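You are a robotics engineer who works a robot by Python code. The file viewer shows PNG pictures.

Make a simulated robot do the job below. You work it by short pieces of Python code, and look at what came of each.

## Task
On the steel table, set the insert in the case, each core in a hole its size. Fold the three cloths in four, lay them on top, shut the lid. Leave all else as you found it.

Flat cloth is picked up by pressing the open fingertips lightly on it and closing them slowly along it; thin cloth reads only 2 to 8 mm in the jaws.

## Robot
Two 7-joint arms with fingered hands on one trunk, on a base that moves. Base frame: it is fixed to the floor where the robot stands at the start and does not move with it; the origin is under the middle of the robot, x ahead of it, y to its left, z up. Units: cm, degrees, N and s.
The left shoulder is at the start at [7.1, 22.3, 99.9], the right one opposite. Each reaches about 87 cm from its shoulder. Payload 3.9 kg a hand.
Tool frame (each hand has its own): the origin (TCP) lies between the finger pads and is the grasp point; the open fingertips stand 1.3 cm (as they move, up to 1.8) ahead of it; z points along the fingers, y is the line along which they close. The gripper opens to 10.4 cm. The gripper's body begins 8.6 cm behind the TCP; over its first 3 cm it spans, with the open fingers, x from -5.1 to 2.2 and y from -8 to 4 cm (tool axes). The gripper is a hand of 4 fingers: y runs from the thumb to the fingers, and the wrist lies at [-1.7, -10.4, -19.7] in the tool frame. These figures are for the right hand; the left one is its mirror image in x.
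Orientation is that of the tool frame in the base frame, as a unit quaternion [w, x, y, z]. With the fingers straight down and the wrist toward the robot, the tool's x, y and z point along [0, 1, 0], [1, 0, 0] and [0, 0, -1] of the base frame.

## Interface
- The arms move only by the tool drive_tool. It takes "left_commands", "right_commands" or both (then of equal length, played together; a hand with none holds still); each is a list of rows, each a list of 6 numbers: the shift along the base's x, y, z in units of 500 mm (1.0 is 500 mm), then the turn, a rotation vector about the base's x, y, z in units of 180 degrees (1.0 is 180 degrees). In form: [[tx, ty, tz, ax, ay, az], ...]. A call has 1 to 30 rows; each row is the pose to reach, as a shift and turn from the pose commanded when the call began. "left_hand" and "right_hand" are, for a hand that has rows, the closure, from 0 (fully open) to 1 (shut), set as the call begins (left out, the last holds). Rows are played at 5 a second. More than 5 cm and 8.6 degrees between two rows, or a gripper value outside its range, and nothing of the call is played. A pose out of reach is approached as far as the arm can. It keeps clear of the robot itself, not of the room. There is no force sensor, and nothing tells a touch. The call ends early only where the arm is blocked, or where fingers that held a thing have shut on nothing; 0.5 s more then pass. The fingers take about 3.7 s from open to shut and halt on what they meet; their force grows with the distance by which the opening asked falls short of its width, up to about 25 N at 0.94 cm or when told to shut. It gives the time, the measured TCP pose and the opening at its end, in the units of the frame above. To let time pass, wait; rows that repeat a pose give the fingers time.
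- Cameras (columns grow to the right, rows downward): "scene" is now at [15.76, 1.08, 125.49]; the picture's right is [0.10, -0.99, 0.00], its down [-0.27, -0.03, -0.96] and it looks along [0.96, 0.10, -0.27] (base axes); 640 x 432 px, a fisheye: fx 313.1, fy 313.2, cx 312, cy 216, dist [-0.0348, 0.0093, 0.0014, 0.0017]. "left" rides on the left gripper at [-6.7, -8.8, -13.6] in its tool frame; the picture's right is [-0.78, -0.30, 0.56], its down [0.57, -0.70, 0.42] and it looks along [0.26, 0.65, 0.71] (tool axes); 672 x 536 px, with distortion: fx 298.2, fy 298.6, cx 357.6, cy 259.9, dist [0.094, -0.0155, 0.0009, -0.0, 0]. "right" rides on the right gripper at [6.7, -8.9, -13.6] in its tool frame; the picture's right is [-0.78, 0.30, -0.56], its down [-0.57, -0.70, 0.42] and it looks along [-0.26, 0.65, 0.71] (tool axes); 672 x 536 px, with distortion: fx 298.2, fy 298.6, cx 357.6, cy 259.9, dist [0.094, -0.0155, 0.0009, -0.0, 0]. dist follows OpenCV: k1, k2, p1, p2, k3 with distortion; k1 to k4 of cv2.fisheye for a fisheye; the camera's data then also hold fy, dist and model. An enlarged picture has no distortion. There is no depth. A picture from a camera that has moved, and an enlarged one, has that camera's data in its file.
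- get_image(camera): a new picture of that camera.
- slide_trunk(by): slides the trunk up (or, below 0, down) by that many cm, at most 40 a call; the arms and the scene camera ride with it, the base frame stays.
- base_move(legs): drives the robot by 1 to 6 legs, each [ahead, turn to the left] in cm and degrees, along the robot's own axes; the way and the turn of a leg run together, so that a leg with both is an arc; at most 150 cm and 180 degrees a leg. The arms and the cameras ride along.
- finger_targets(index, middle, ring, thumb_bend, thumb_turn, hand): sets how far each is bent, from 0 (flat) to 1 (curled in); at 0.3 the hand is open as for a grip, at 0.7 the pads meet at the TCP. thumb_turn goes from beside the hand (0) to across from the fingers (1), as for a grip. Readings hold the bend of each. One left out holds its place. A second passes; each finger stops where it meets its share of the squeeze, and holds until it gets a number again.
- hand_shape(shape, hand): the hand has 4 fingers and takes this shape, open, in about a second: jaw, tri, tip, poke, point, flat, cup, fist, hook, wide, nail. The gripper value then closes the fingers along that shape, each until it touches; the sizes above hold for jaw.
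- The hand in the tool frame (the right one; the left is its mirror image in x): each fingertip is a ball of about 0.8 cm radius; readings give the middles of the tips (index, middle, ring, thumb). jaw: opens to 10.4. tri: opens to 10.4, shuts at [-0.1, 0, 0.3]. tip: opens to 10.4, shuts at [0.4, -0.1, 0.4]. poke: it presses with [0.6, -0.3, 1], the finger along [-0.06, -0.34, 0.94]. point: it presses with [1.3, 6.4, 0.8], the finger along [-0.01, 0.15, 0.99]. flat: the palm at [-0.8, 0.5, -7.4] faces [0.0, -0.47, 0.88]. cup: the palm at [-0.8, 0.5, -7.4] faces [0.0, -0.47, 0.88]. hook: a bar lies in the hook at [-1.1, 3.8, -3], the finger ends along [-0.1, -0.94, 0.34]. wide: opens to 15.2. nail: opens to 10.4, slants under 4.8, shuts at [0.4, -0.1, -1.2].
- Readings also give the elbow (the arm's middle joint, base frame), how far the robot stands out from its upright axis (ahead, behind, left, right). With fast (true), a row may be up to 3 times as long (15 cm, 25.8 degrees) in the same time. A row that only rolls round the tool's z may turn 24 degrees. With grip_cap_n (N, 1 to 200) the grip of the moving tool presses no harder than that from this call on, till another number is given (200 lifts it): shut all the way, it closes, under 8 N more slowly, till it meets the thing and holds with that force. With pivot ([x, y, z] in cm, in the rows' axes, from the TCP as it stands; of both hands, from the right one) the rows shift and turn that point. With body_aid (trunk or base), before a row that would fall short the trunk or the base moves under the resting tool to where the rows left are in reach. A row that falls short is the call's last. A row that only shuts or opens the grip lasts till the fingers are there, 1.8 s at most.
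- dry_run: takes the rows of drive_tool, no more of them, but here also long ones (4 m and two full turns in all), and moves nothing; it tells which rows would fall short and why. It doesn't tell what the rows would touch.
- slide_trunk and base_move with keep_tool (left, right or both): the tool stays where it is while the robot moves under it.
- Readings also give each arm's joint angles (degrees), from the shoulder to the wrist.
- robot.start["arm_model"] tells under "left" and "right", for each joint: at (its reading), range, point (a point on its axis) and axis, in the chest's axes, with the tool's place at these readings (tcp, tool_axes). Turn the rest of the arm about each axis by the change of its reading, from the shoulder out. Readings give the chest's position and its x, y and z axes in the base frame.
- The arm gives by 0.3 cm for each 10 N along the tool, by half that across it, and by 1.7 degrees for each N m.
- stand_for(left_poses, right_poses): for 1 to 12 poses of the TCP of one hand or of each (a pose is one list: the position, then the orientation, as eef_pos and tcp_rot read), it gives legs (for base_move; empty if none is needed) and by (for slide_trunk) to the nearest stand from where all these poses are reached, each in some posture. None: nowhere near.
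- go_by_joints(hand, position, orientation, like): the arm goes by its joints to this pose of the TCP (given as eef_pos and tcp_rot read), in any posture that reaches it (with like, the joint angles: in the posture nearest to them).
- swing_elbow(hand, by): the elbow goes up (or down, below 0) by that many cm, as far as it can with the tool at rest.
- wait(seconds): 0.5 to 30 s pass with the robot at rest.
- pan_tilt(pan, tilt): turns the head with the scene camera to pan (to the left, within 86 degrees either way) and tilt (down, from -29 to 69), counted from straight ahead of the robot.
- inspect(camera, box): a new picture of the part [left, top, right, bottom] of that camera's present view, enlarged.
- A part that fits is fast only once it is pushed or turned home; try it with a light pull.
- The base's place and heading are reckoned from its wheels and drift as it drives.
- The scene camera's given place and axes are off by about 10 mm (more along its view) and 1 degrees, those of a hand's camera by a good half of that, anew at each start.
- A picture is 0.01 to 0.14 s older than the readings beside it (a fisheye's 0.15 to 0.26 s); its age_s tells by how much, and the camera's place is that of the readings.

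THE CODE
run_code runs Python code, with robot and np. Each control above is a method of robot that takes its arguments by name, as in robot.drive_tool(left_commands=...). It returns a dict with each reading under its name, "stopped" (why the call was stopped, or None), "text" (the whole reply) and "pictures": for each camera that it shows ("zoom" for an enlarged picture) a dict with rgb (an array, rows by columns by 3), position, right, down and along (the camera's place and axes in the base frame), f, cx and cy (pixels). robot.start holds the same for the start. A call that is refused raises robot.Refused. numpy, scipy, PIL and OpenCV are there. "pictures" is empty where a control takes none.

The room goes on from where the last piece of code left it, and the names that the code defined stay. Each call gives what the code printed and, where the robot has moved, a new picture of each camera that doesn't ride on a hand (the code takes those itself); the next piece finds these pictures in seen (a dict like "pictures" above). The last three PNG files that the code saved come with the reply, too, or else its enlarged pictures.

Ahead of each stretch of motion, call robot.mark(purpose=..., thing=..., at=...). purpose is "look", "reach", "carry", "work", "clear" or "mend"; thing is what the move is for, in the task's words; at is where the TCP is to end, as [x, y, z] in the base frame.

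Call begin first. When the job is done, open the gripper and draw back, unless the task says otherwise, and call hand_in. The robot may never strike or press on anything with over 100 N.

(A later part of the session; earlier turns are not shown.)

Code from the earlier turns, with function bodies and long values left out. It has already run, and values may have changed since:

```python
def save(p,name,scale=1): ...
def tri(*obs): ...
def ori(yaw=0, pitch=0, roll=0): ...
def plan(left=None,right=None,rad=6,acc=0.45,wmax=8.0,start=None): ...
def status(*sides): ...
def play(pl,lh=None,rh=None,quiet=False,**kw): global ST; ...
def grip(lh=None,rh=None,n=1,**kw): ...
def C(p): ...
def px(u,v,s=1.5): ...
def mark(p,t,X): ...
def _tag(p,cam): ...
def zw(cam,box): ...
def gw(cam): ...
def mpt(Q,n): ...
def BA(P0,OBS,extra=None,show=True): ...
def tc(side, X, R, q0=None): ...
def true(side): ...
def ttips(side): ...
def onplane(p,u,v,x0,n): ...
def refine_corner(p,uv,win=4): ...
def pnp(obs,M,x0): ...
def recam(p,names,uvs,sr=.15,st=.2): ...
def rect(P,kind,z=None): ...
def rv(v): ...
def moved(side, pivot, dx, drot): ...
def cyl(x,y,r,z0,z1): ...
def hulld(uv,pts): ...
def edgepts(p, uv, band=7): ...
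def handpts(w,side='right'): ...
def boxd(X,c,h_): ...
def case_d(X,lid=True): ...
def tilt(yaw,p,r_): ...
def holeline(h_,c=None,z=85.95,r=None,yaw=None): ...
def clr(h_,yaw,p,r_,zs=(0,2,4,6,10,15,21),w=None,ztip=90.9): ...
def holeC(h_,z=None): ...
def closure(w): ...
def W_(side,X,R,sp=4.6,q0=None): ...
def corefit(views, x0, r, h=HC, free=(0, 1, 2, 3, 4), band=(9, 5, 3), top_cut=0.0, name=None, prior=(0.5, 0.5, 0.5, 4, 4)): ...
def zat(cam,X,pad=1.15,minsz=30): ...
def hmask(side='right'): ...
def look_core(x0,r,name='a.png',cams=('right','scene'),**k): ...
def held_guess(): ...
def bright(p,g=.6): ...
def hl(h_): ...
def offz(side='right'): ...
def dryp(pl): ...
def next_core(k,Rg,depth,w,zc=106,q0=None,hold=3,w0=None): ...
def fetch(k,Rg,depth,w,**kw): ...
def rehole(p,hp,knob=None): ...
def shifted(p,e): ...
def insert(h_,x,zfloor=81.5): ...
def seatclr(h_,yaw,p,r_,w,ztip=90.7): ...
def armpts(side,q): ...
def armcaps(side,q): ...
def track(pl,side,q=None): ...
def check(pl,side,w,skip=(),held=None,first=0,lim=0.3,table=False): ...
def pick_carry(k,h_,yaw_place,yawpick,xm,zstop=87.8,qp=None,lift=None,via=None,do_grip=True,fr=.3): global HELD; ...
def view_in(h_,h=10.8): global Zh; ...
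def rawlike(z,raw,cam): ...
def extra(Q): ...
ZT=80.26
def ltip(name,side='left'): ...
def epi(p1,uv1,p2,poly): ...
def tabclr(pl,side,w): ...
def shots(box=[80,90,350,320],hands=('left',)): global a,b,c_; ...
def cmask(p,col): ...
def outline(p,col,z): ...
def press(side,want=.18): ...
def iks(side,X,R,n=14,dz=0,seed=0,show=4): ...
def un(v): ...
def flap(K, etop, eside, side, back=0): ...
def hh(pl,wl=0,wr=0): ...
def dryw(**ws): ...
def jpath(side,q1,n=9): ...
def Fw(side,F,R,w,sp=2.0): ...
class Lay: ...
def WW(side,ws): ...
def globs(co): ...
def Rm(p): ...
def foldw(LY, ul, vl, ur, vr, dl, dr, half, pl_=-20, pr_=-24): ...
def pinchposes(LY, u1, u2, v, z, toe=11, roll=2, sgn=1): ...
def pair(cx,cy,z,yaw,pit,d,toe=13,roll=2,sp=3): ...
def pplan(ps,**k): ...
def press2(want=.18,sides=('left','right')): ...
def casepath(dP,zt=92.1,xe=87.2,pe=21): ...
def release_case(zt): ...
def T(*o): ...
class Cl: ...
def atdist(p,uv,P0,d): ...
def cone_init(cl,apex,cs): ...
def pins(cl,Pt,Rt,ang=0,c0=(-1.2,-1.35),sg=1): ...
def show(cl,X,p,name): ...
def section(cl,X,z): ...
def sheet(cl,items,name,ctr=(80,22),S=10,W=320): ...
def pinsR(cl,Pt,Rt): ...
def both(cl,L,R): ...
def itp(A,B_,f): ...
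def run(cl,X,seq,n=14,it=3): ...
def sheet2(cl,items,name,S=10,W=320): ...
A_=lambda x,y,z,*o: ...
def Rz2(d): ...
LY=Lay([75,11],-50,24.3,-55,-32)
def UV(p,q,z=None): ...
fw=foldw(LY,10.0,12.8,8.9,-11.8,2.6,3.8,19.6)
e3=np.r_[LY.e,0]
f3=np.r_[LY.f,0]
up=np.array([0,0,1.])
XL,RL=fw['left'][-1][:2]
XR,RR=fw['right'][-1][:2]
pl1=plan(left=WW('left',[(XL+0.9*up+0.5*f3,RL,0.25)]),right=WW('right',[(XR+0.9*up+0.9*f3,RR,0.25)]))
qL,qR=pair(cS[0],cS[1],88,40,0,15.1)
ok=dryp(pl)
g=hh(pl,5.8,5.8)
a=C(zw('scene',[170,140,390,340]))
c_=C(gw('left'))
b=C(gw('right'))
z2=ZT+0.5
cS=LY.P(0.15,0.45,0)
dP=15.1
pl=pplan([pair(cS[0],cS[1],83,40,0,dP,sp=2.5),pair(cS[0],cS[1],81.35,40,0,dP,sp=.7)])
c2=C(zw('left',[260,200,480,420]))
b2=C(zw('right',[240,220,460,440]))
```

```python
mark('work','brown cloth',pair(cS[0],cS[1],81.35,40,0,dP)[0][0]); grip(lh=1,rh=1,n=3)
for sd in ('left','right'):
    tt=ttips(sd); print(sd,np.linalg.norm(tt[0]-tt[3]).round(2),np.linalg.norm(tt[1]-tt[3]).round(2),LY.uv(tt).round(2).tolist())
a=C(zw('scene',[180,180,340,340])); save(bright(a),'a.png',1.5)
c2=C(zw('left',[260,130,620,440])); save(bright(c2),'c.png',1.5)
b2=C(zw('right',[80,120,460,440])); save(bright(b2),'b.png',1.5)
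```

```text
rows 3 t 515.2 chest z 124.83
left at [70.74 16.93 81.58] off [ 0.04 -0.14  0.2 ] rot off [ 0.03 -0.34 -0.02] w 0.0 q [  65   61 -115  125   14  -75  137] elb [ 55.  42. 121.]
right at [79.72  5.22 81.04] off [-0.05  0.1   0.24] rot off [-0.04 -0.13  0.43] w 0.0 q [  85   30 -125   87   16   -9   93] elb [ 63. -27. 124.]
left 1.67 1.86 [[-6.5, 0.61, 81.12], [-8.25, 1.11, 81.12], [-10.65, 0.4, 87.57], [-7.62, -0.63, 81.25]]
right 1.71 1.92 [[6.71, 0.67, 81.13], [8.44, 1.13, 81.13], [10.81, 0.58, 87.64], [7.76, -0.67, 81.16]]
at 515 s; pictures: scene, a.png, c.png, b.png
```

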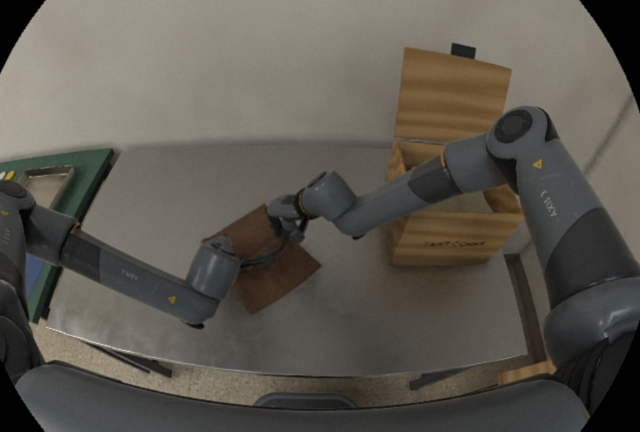

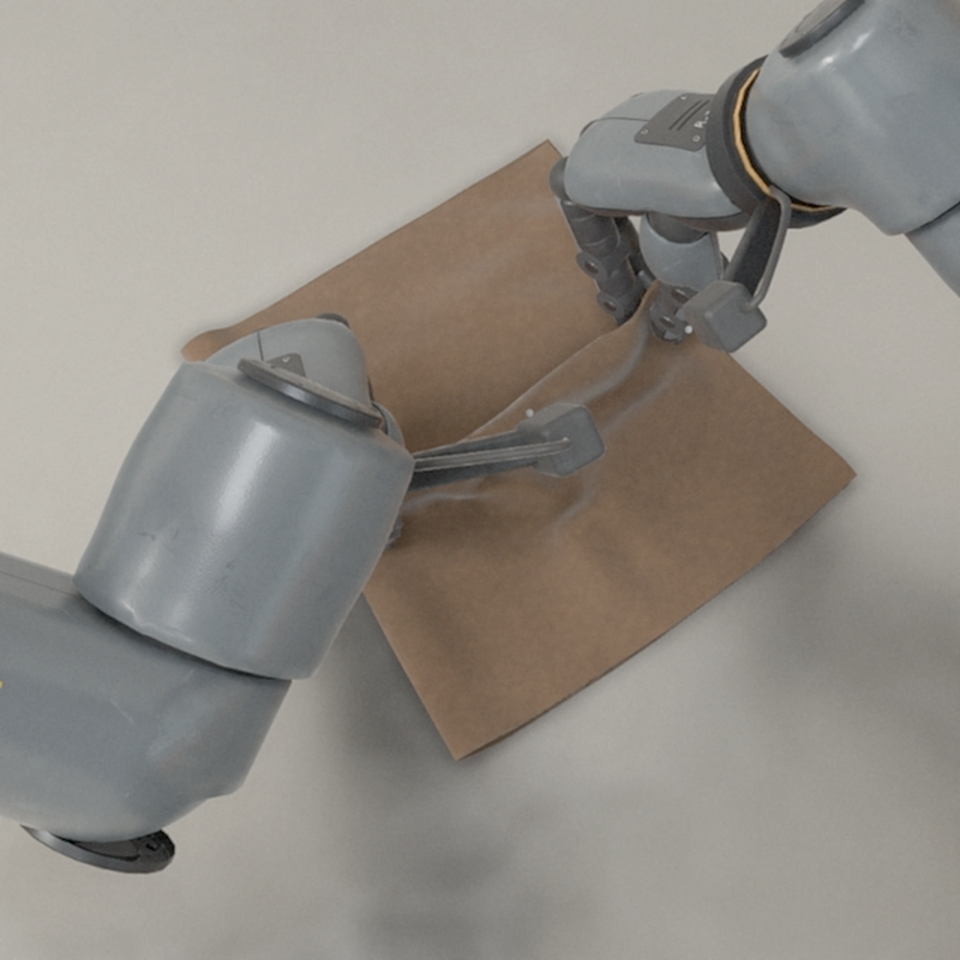

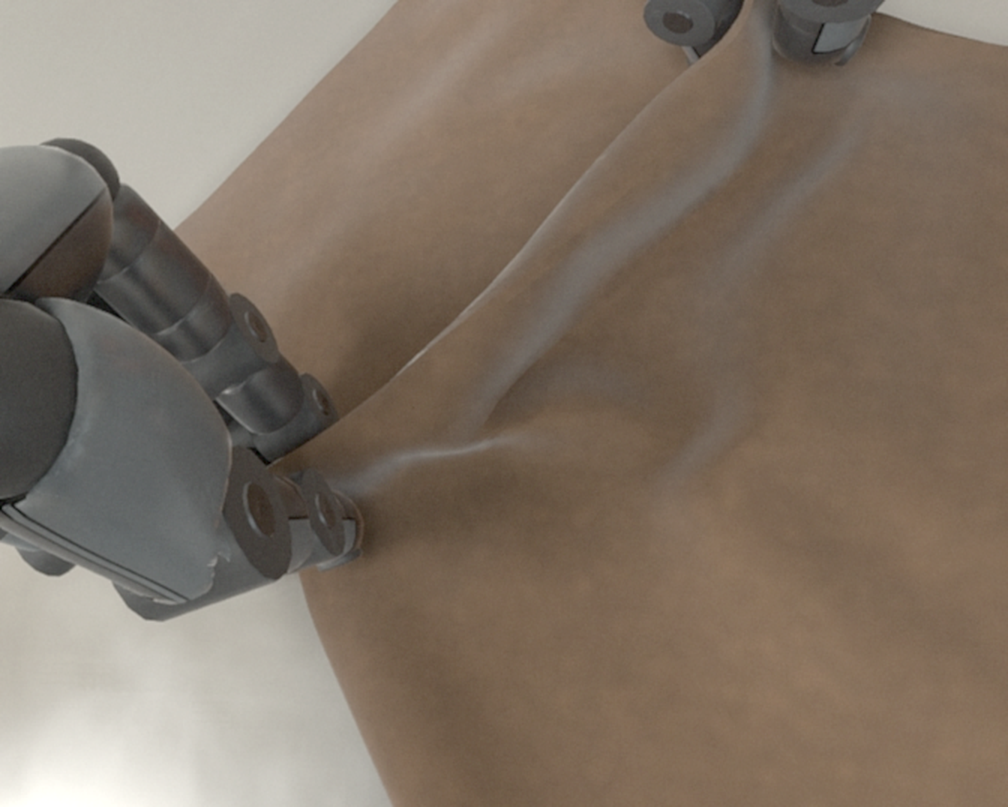

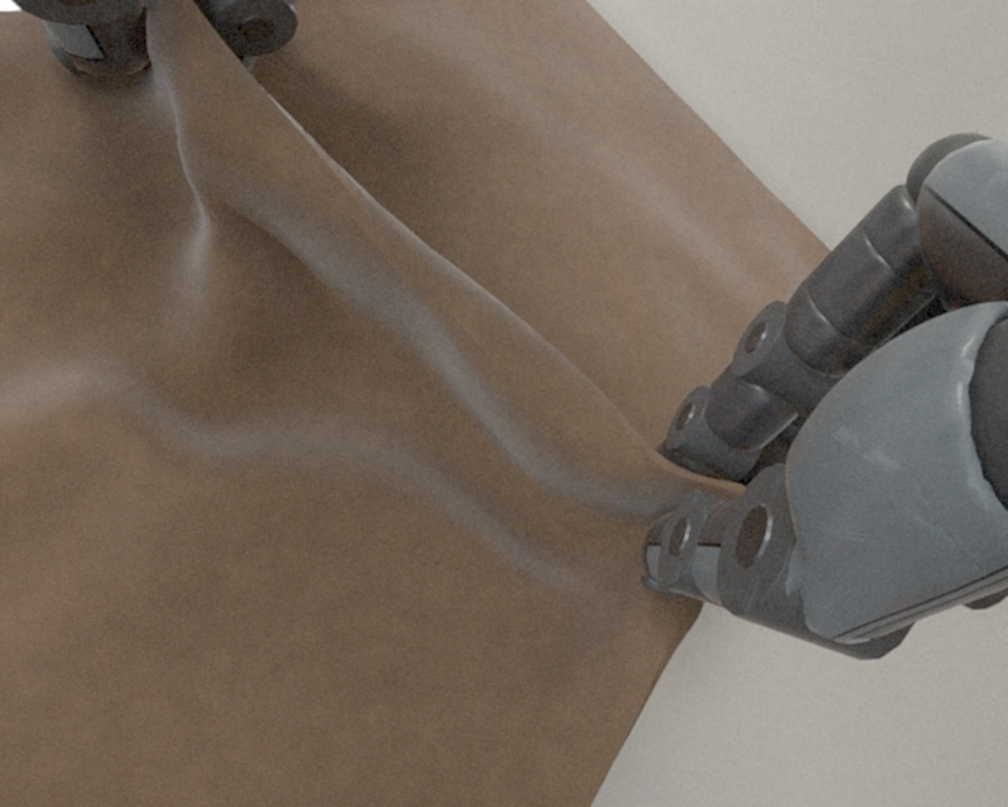

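```python
ps=[pair(cS[0],cS[1],86,40,0,dP,sp=1.5),pair(cS[0],cS[1],99,40,0,dP,sp=2.6),pair(77,2,111.5,27,0,dP),pair(74,-16,116.5,8,0,dP),pair(69.5,-31,115,0,0,dP)]
pl=pplan(ps)
assert dryp(pl); assert hh(pl,0,0)>1.5; check(pl,'right',0,lim=2); check(pl,'left',0,lim=2)
mark('carry','brown cloth',ps[-1][0][0]); play(pl); robot.wait(seconds=0.5)
for sd in ('left','right'):
    tt=ttips(sd); print(sd,np.linalg.norm(tt[0]-tt[3]).round(2),np.linalg.norm(tt[1]-tt[3]).round(2))
a=C(zw('scene',[360,60,600,300])); c_=C(gw('left')); b=C(gw('right'))
save(a,'a.png',1.5); save(c_,'c.png',1.5); save(b,'b.png',1.5)
```

```text
27 rows: every row is in reach
hand-hand 2.4 at row 16
least clearance (4.06, 0, 'case', 125, 119)
least clearance (13.51, 26, 'case', 21, 119)
rows 27 t 522.0 chest z 124.71
left at [ 69.52 -23.49 115.05] off [-0.02 -0.08 -0.05] rot off [ 0.01 -0.02  0.2 ] w 0.0 q [ 95  13 -68 103  57 -95  94] elb [ 63.  16. 129.]
right at [ 69.13 -38.41 114.38] off [ 0.06  0.02 -0.02] rot off [ 0.01 -0.22  0.35] w 0.0 q [ 126  136 -118  138   92  -63   13] elb [ 26. -49. 128.]
left 1.7 1.77
right 1.68 1.82
at 523 s; pictures: scene, a.png, c.png, b.png
```

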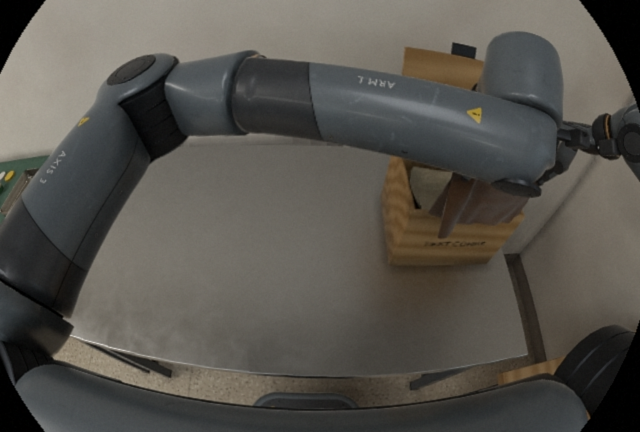

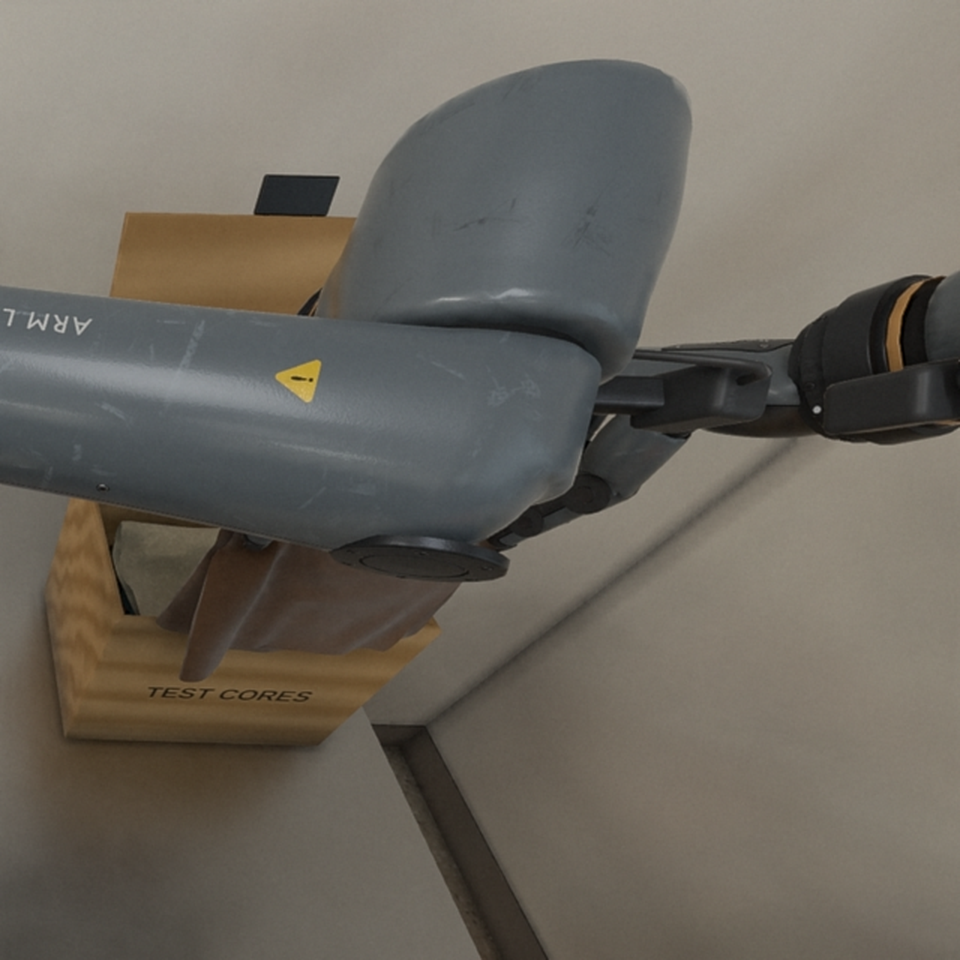

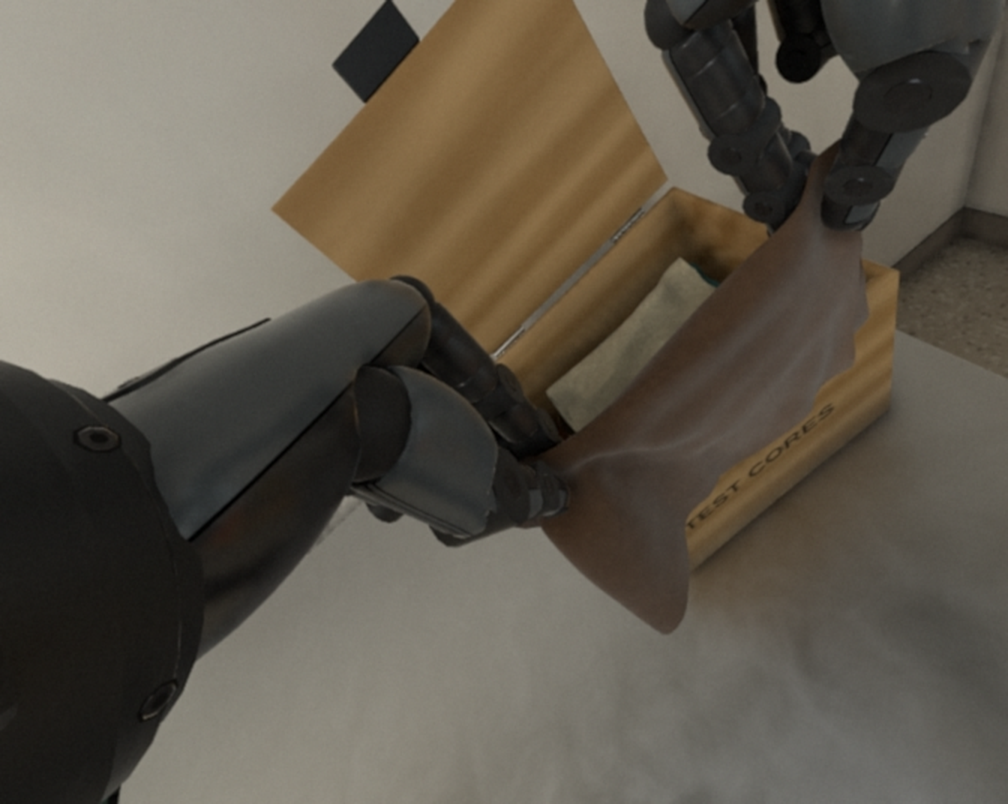

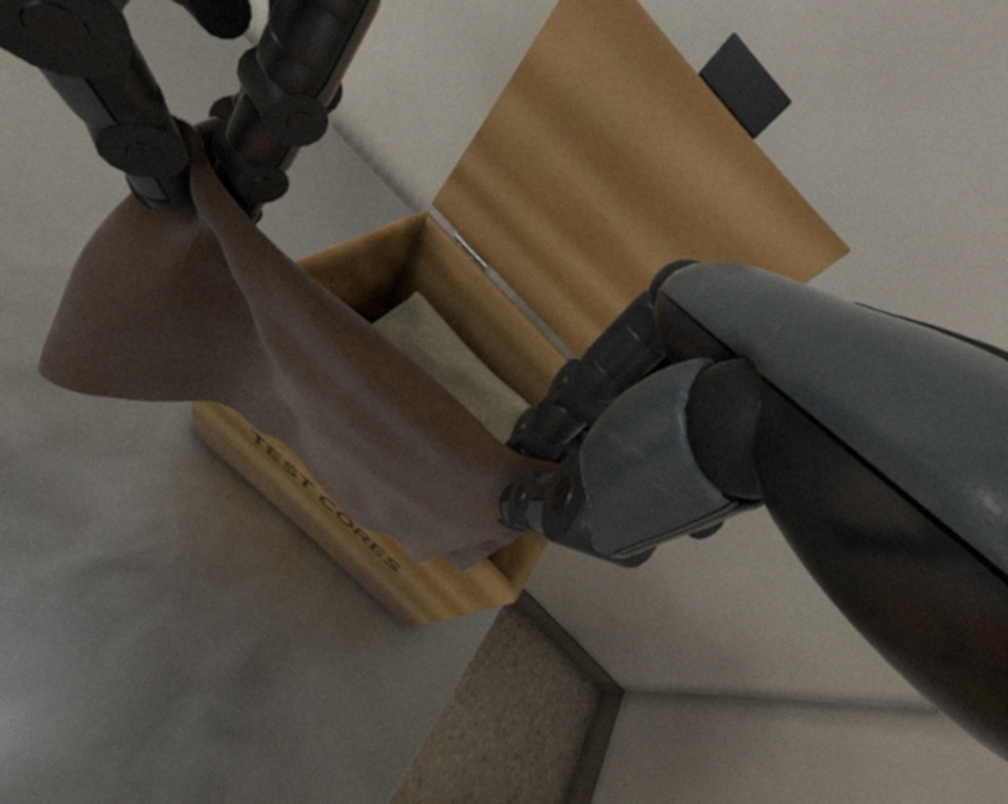

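```python
a2=C(zw('scene',[385,170,545,270])); save(bright(a2),'a.png',1.5)
print('wing',tri((a,*px(188,682)),(c_,*px(668,633)),(b,*px(40,372))))
Pl=true('left')[0]
for d in (11.5,12.5,13): print(d,atdist(a,(160,622),Pl,d))
print('right front',tri((c_,*px(853,365)),(b,*px(415,562))), tri((c_,*px(868,318)),(b,*px(462,570))))
cp=casepath(14.9,94.4)
for p in cp: print(p[0][0].round(1),p[1][0].round(1),p[0][1][:,2].round(2),p[0][2])
```

```text
wing (array([ 64.44, -21.78, 103.96]), [0.23, 0.39, 0.17])
11.5 [ 69.85 -21.29 103.71]
12.5 [ 70.69 -21.83 102.66]
13 [ 71.08 -22.08 102.16]
right front (array([ 69.74, -39.42, 100.25]), [0.16, 0.16]) (array([ 70.86, -41.85, 101.26]), [0.15, 0.15])
[ 76.1 -25.6 106. ] [ 75.9 -40.4 106. ] [ 0.08 -0.04 -1.  ] 2.4
[ 81.4 -25.6 101.4] [ 81.2 -40.5 101.4] [ 0.18 -0.04 -0.98] 1.8
[ 84.3 -25.7  98.3] [ 84.1 -40.5  98.3] [ 0.27 -0.04 -0.96] 1.3
[ 87.3 -25.7  96.9] [ 87.1 -40.6  96.9] [ 0.35 -0.04 -0.94] 1.1
at 523 s; pictures: a.png
```

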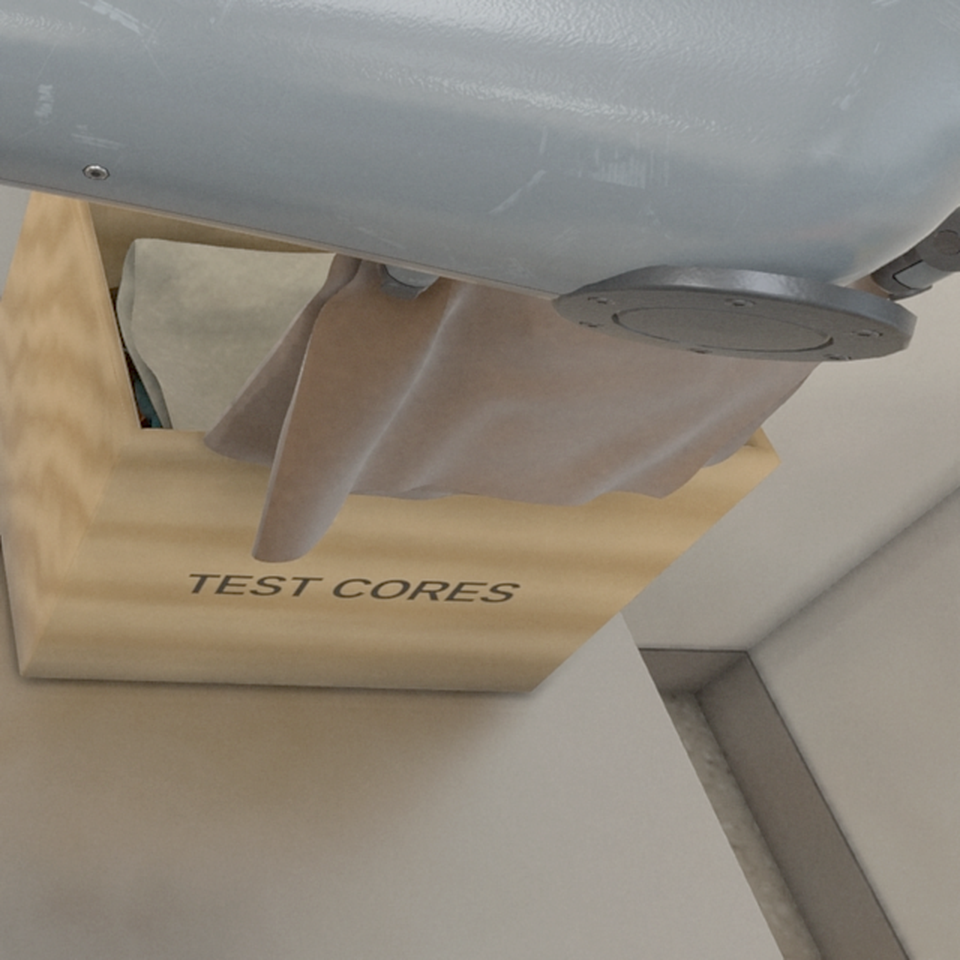

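```python
ps=[pair(66.8,-32.5,111,-1,-8,dP,sp=2.2),pair(66,-33,106.6,-1,-12,dP,sp=1.8),pair(70,-33,105.3,-1,-5,dP,sp=2)]+list(casepath(14.9,94.4))
pl=pplan(ps)
assert dryp(pl); assert hh(pl,0,0)>1.5; check(pl,'right',0,lim=.5); check(pl,'left',0,lim=.5)
mark('carry','brown cloth',ps[-1][0][0]); play(pl)
a=C(zw('scene',[380,100,560,280])); c_=C(gw('left')); b=C(gw('right'))
save(bright(a),'a.png',1.5); save(bright(c_),'c.png',1.5); save(bright(b),'b.png',1.5)
```

```text
21 rows: every row is in reach
hand-hand 2.3 at row 20
least clearance (1.26, 20, 'case', 55, 119)
least clearance (1.23, 20, 'case', 55, 119)
rows 21 t 528.4 chest z 124.76
left at [ 87.47 -25.58  96.91] off [ 0.03  0.   -0.05] rot off [-0.21  0.13  0.18] w 0.0 q [ 84   0 -96  65  25 -62  98] elb [ 61.  12. 120.]
right at [ 86.73 -40.57  96.16] off [ 0.08 -0.02 -0.07] rot off [-0.17 -0.01  0.19] w 0.0 q [ 28  92 -61  98 -10  -4  98] elb [ 40. -51. 125.]
at 528 s; pictures: scene, a.png, c.png, b.png
```

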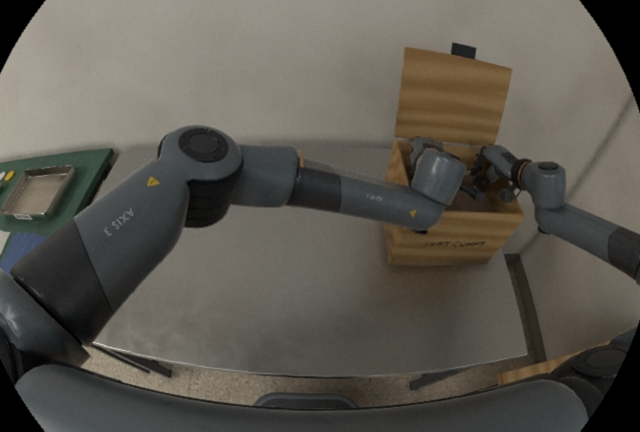

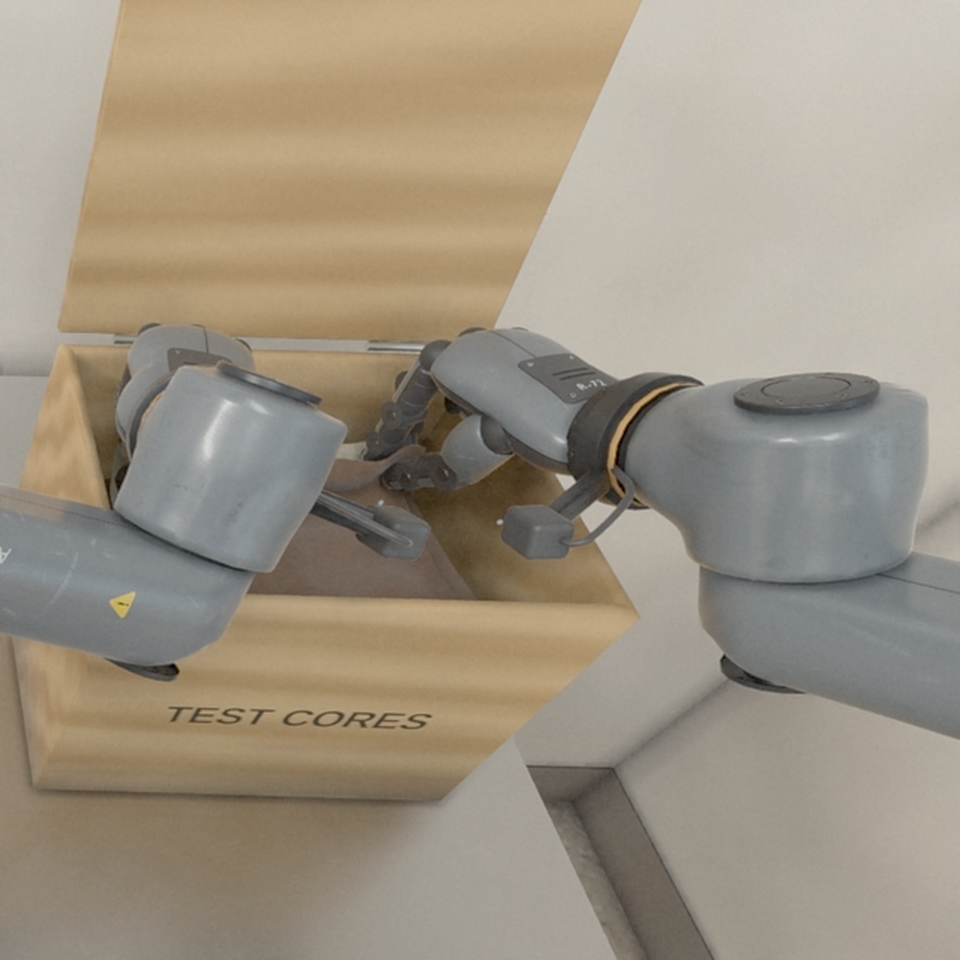

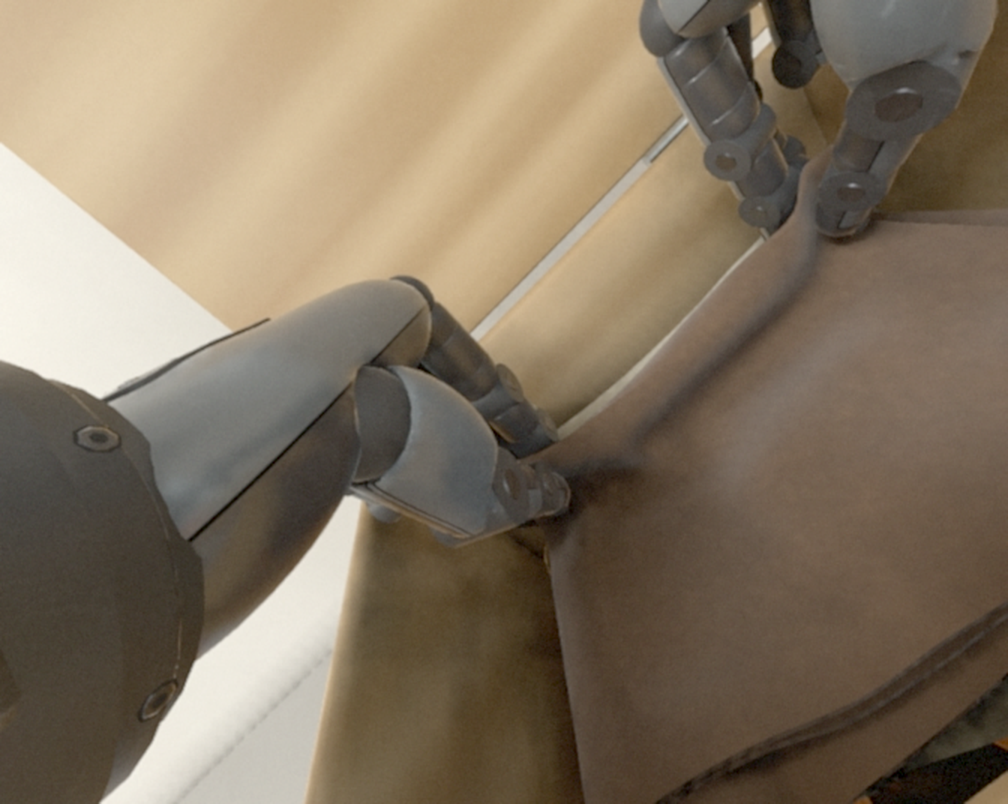

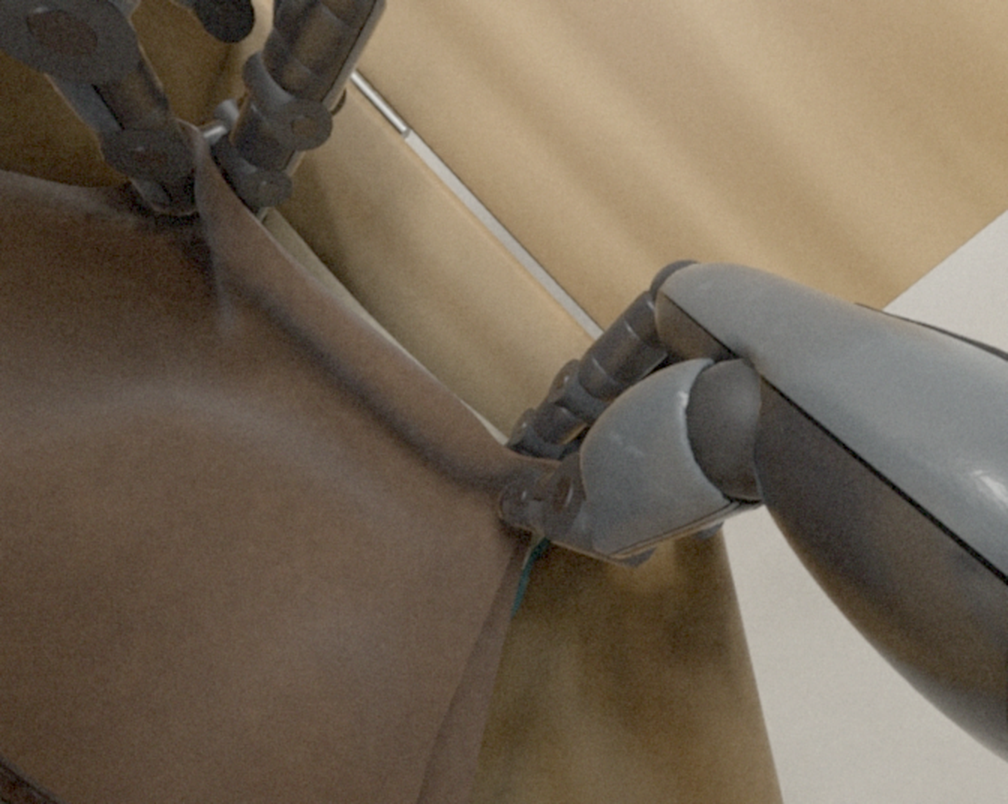

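```python
release_case(94.4)
status()
a=C(zw('scene',[380,100,560,280])); c_=C(gw('left')); b=C(gw('right'))
save(bright(a),'a.png',1.5); save(bright(c_),'c.png',1.5); save(bright(b),'b.png',1.5)
```

```text
14 rows: every row is in reach
least clearance (0.82, 0, 'case', 27, 119)
least clearance (0.84, 4, 'case', 27, 119)
hand-hand 2.3 at row 0
rows 14 t 532.5 chest z 124.7
left at [ 82.24 -23.9  110.  ] off [ 0.03  0.03 -0.07] rot off [-0.03 -0.02  0.07] w 3.0 q [ 94  11 -77  82  53 -76  82] elb [ 63.  15. 128.]
right at [ 81.4  -41.94 109.24] off [ 0.03 -0.01 -0.06] rot off [ 0.12 -0.12  0.23] w 3.04 q [ 134  108 -143  114   96  -37   11] elb [ 37. -49. 136.]
left at [ 82.24 -23.9  110.  ] off [ 0.03  0.03 -0.07] rot off [-0.03 -0.02  0.07] w 3.0 q [ 94  11 -77  82  53 -76  82] elb [ 63.  15. 128.]
right at [ 81.4  -41.94 109.24] off [ 0.03 -0.01 -0.06] rot off [ 0.12 -0.12  0.23] w 3.04 q [ 134  108 -143  114   96  -37   11] elb [ 37. -49. 136.]
at 533 s; pictures: scene, a.png, c.png, b.png
```

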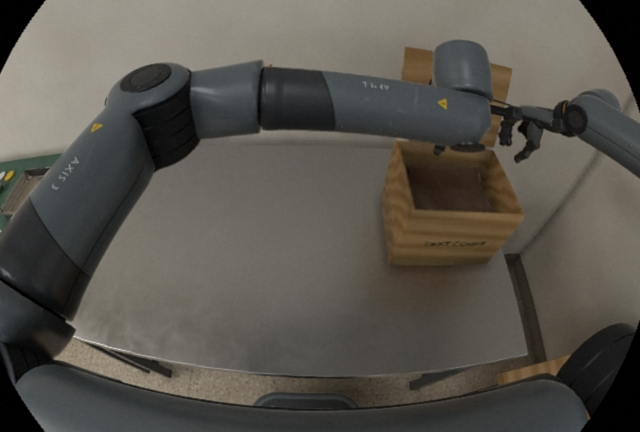

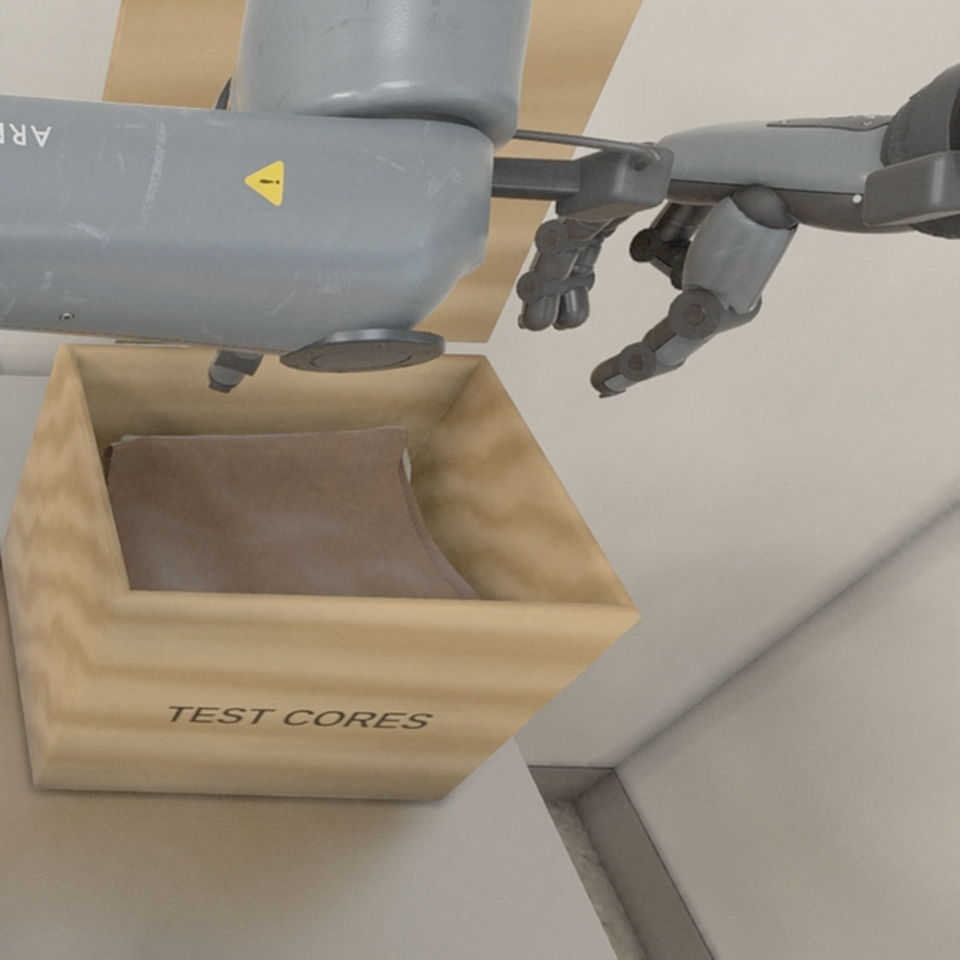

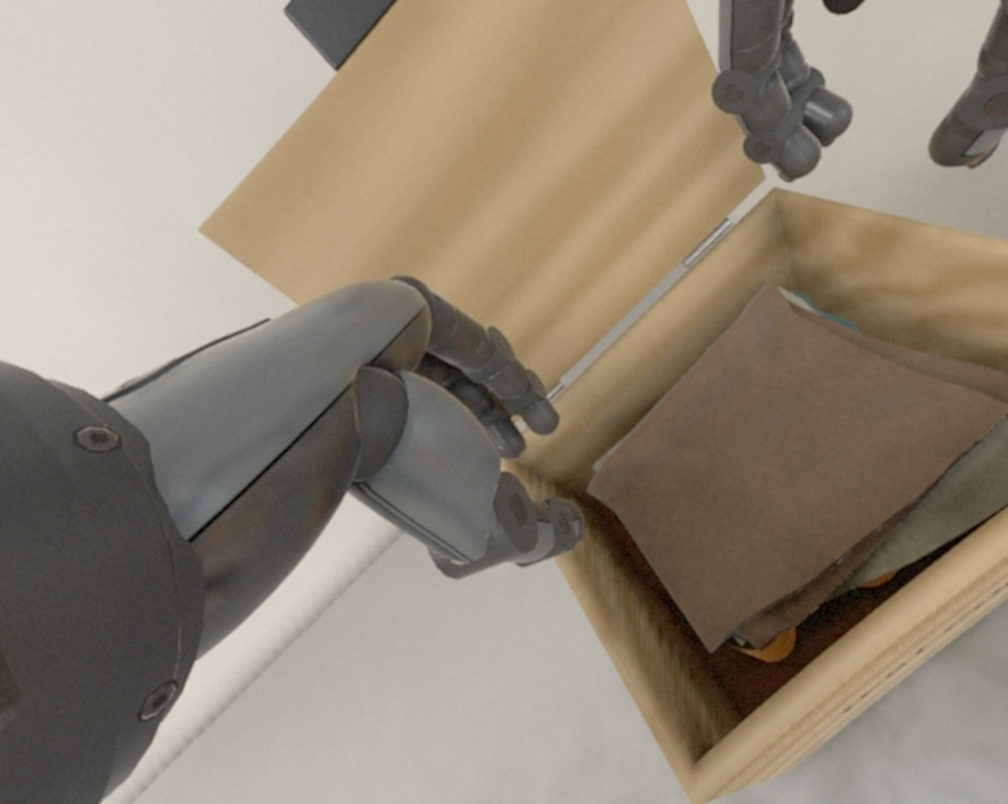

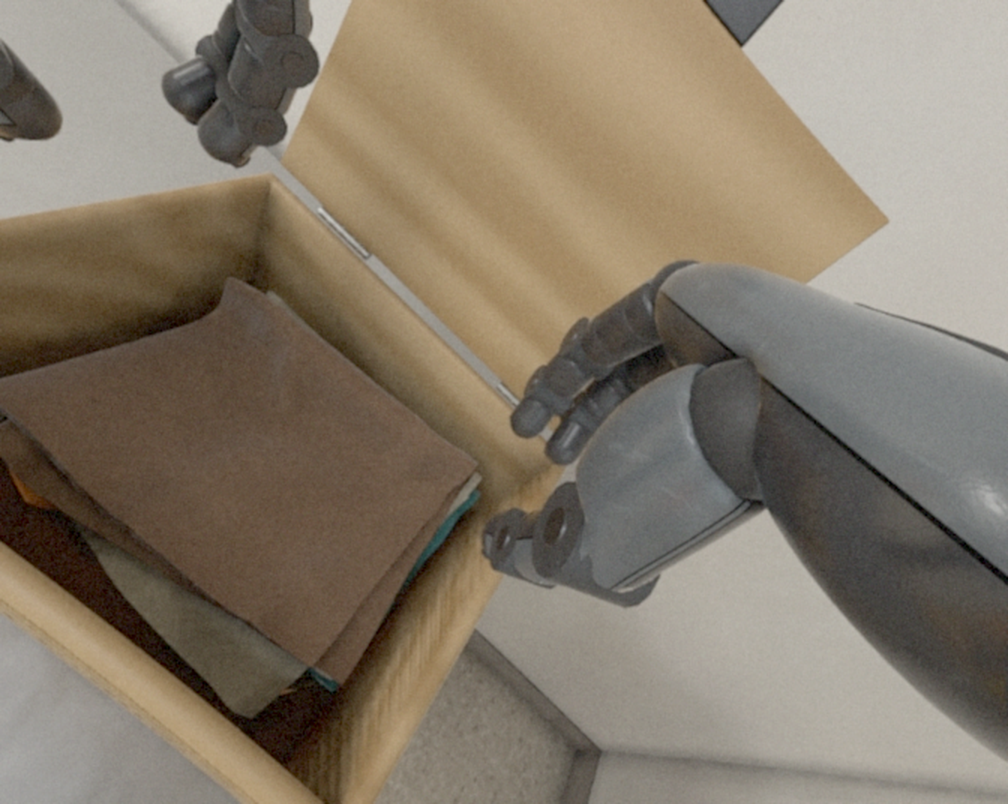

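```python
print('back-left',tri((c_,*px(587,490)),(b,*px(229,277)),(a,*px(110,446))))
print('back-right',tri((c_,*px(768,284)),(b,*px(478,464)),(a,*px(404,428))))
print('front-left',tri((c_,*px(712,651)),(b,*px(-12,385))))
print('lid top-left / right', atdist(c_,(200,230),np.array([93.5,-20,100.5]),21.2), atdist(b,(888,222),np.array([93.3,-46.7,100.5]),21.2))
print('lid bottom right',tri((c_,*px(765,177)),(a,*px(490,342))),'rim back right',tri((c_,*px(777,188)),(a,*px(485,356))))
print('lid bottom left',tri((b,*px(282,163)),(a,*px(60,331))),'rim back left',tri((b,*px(272,175)),(a,*px(60,346))))
print('tab base',tri((c_,*px(336,68)),(b,*px(702,-8))))
c2=C(zw('left',[420,90,560,220])); save(bright(c2),'c.png',1.5)
b2=C(zw('right',[150,70,290,200])); save(bright(b2),'b.png',1.5)
```

```text
back-left (array([ 88.03, -22.84,  96.75]), [0.44, 0.24, 0.21])
back-right (array([ 89.99, -41.93,  96.79]), [0.44, 0.11, 0.35])
front-left (array([ 77.41, -22.13,  93.55]), [0.08, 0.08])
lid top-left / right [ 96.67 -20.44 121.46] [ 99.2  -46.78 120.86]
lid bottom right (array([ 92.93, -46.02, 101.47]), [0.45, 0.45]) rim back right (array([ 92.3 , -45.96, 100.74]), [0.31, 0.31])
lid bottom left (array([ 93.78, -19.77, 100.9 ]), [0.02, 0.02]) rim back left (array([ 93.14, -19.83, 100.2 ]), [0.05, 0.05])
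tab base (array([111.41, -31.15, 120.28]), [0.09, 0.09])
at 533 s; pictures: c.png, b.png
```

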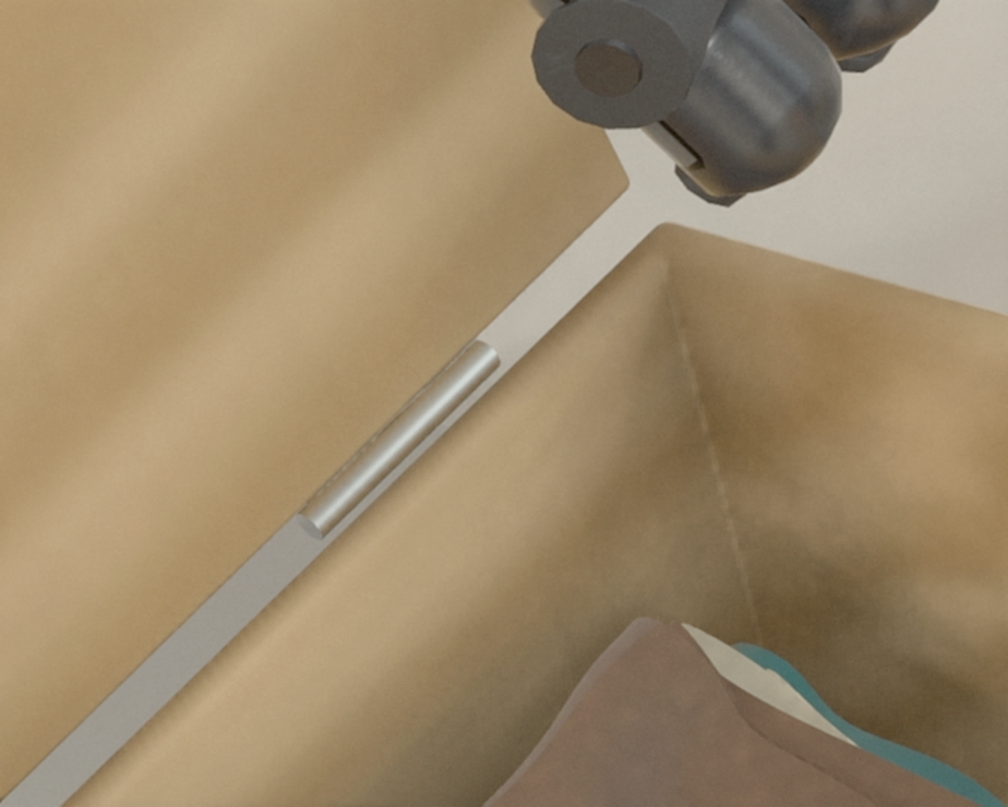

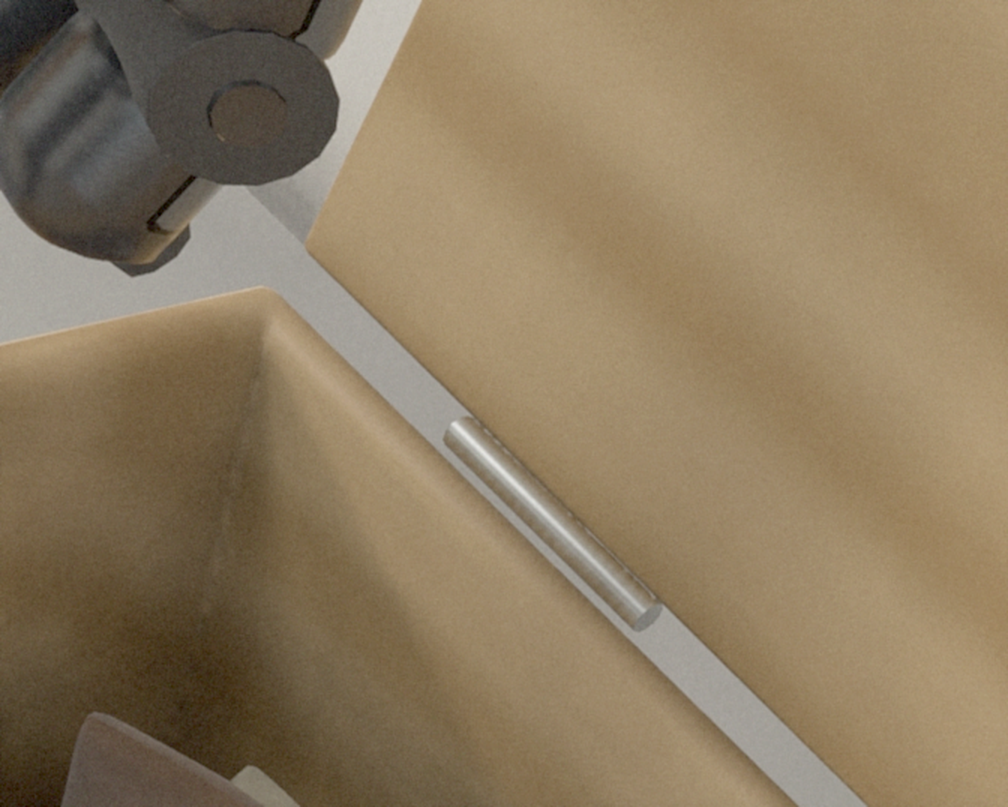

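```python
HG=np.array([93.6,-33.27,100.4]); YW=-1.0
def lidpt(al,r,n):   # al: lid angle from shut (deg); r along lid from the hinge; n along the outer normal
    s_,c=np.sin(np.radians(al)),np.cos(np.radians(al))
    return HG+Rz2(YW)@np.array([-r*c+n*s_,0,r*s_+n*c])
print(lidpt(105,22.3,0.3),lidpt(0,22.3,0.3))
Lw=[(np.array([79,-17,114.]),ori(-15,0,0),3),(np.array([72,8,115.]),ori(-45,5,0),4)]
Rw=[(np.array([83.5,-39,121.]),ori(5,0,0),3.5),(np.array([99.3,-33.3,129.]),ori(-1,2,0),3)]
pl=plan(left=WW('left',Lw),right=WW('right',Rw))
print(dryp(pl)); hh(pl,3,3); check(pl,'right',3,lim=1); check(pl,'left',3,lim=1); print(track(pl,'right')[-1])
for ro in (0,20):
    arc=[(lidpt(al,22.6,0.3),ori(-1,np.interp(al,[0,105],[68,2]),np.interp(al,[0,105],[ro,0])),4.5) for al in (105,85,65,45,25,10,0)]
    p2=plan(right=WW('right',Rw+arc+[(arc[-1][0]+[-4,0,1],arc[-1][1],4)]),rad=1)
    print(ro,dryp(p2)); print(np.array(track(p2,'right')).round()[::3])
```

```text
[ 99.66 -33.38 121.86] [ 71.3  -32.88 100.7 ]
12 rows: every row is in reach
True
hand-hand 5.6 at row 0
least clearance (3.04, 9, 'case', 21, 119)
least clearance (8.96, 0, 'case', 63, 119)
[ 95.35  66.13 -70.19  68.54  84.85 -72.62  25.65]
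23 rows: every row is in reach
0 True
[[ 77. 109. -82. 115.  97. -41.  14.]
 [ 46.  99. -30. 110.  91. -66.  25.]
 [ 75.  85. -52.  95.  85. -73.  28.]
 [ 91.  68. -65.  73.  83. -74.  26.]
 [ 77.  83. -62.  99.  73. -61.  41.]
 [ 35. 125. -48. 135.  13. -26. 107.]
 [ 37. 122. -87. 138. -63. -58. 156.]
 [-17.  95. -47. 122. -84. -80. 154.]]
23 rows: every row is in reach
20 True
[[  77.  109.  -82.  115.   97.  -41.   14.]
 [  46.   99.  -30.  110.   91.  -66.   25.]
 [  75.   85.  -53.   95.   85.  -73.   28.]
 [  92.   69.  -67.   73.   83.  -74.   26.]
 [  75.   83.  -60.   99.   75.  -60.   41.]
 [  47.  124.  -64.  131.    1.  -13.  119.]
 [ 105.  132. -147.  130.  -89.  -36.  172.]
 [  53.  100. -123.  116.  -91.  -87.  172.]]
at 533 s; pictures: scene
```

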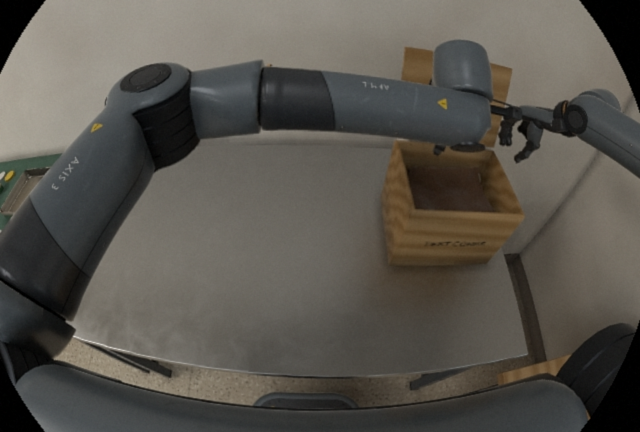

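```python
mark('reach','lid',np.array([99.3,-33.3,129.])); play(pl)
a=C(zw('scene',[420,10,520,110])); c_=C(gw('left')); b=C(gw('right'))
save(bright(a),'a.png',1.5); save(c_,'c.png',1.5); save(b,'b.png',1.5)
```

```text
rows 12 t 535.7 chest z 124.75
left at [ 72.13   8.07 114.99] off [ 0.09 -0.03 -0.04] rot off [-0.1   0.03 -0.24] w 2.98 q [ 62  86 -47 143  80 -55  35] elb [ 47.  48. 130.]
right at [ 99.17 -33.31 128.23] off [ 0.1  -0.03 -0.03] rot off [ 0.08 -0.    0.24] w 3.04 q [ 119   66 -110   68  109  -58   23] elb [ 54. -38. 142.]
at 536 s; pictures: scene, a.png, c.png, b.png
```

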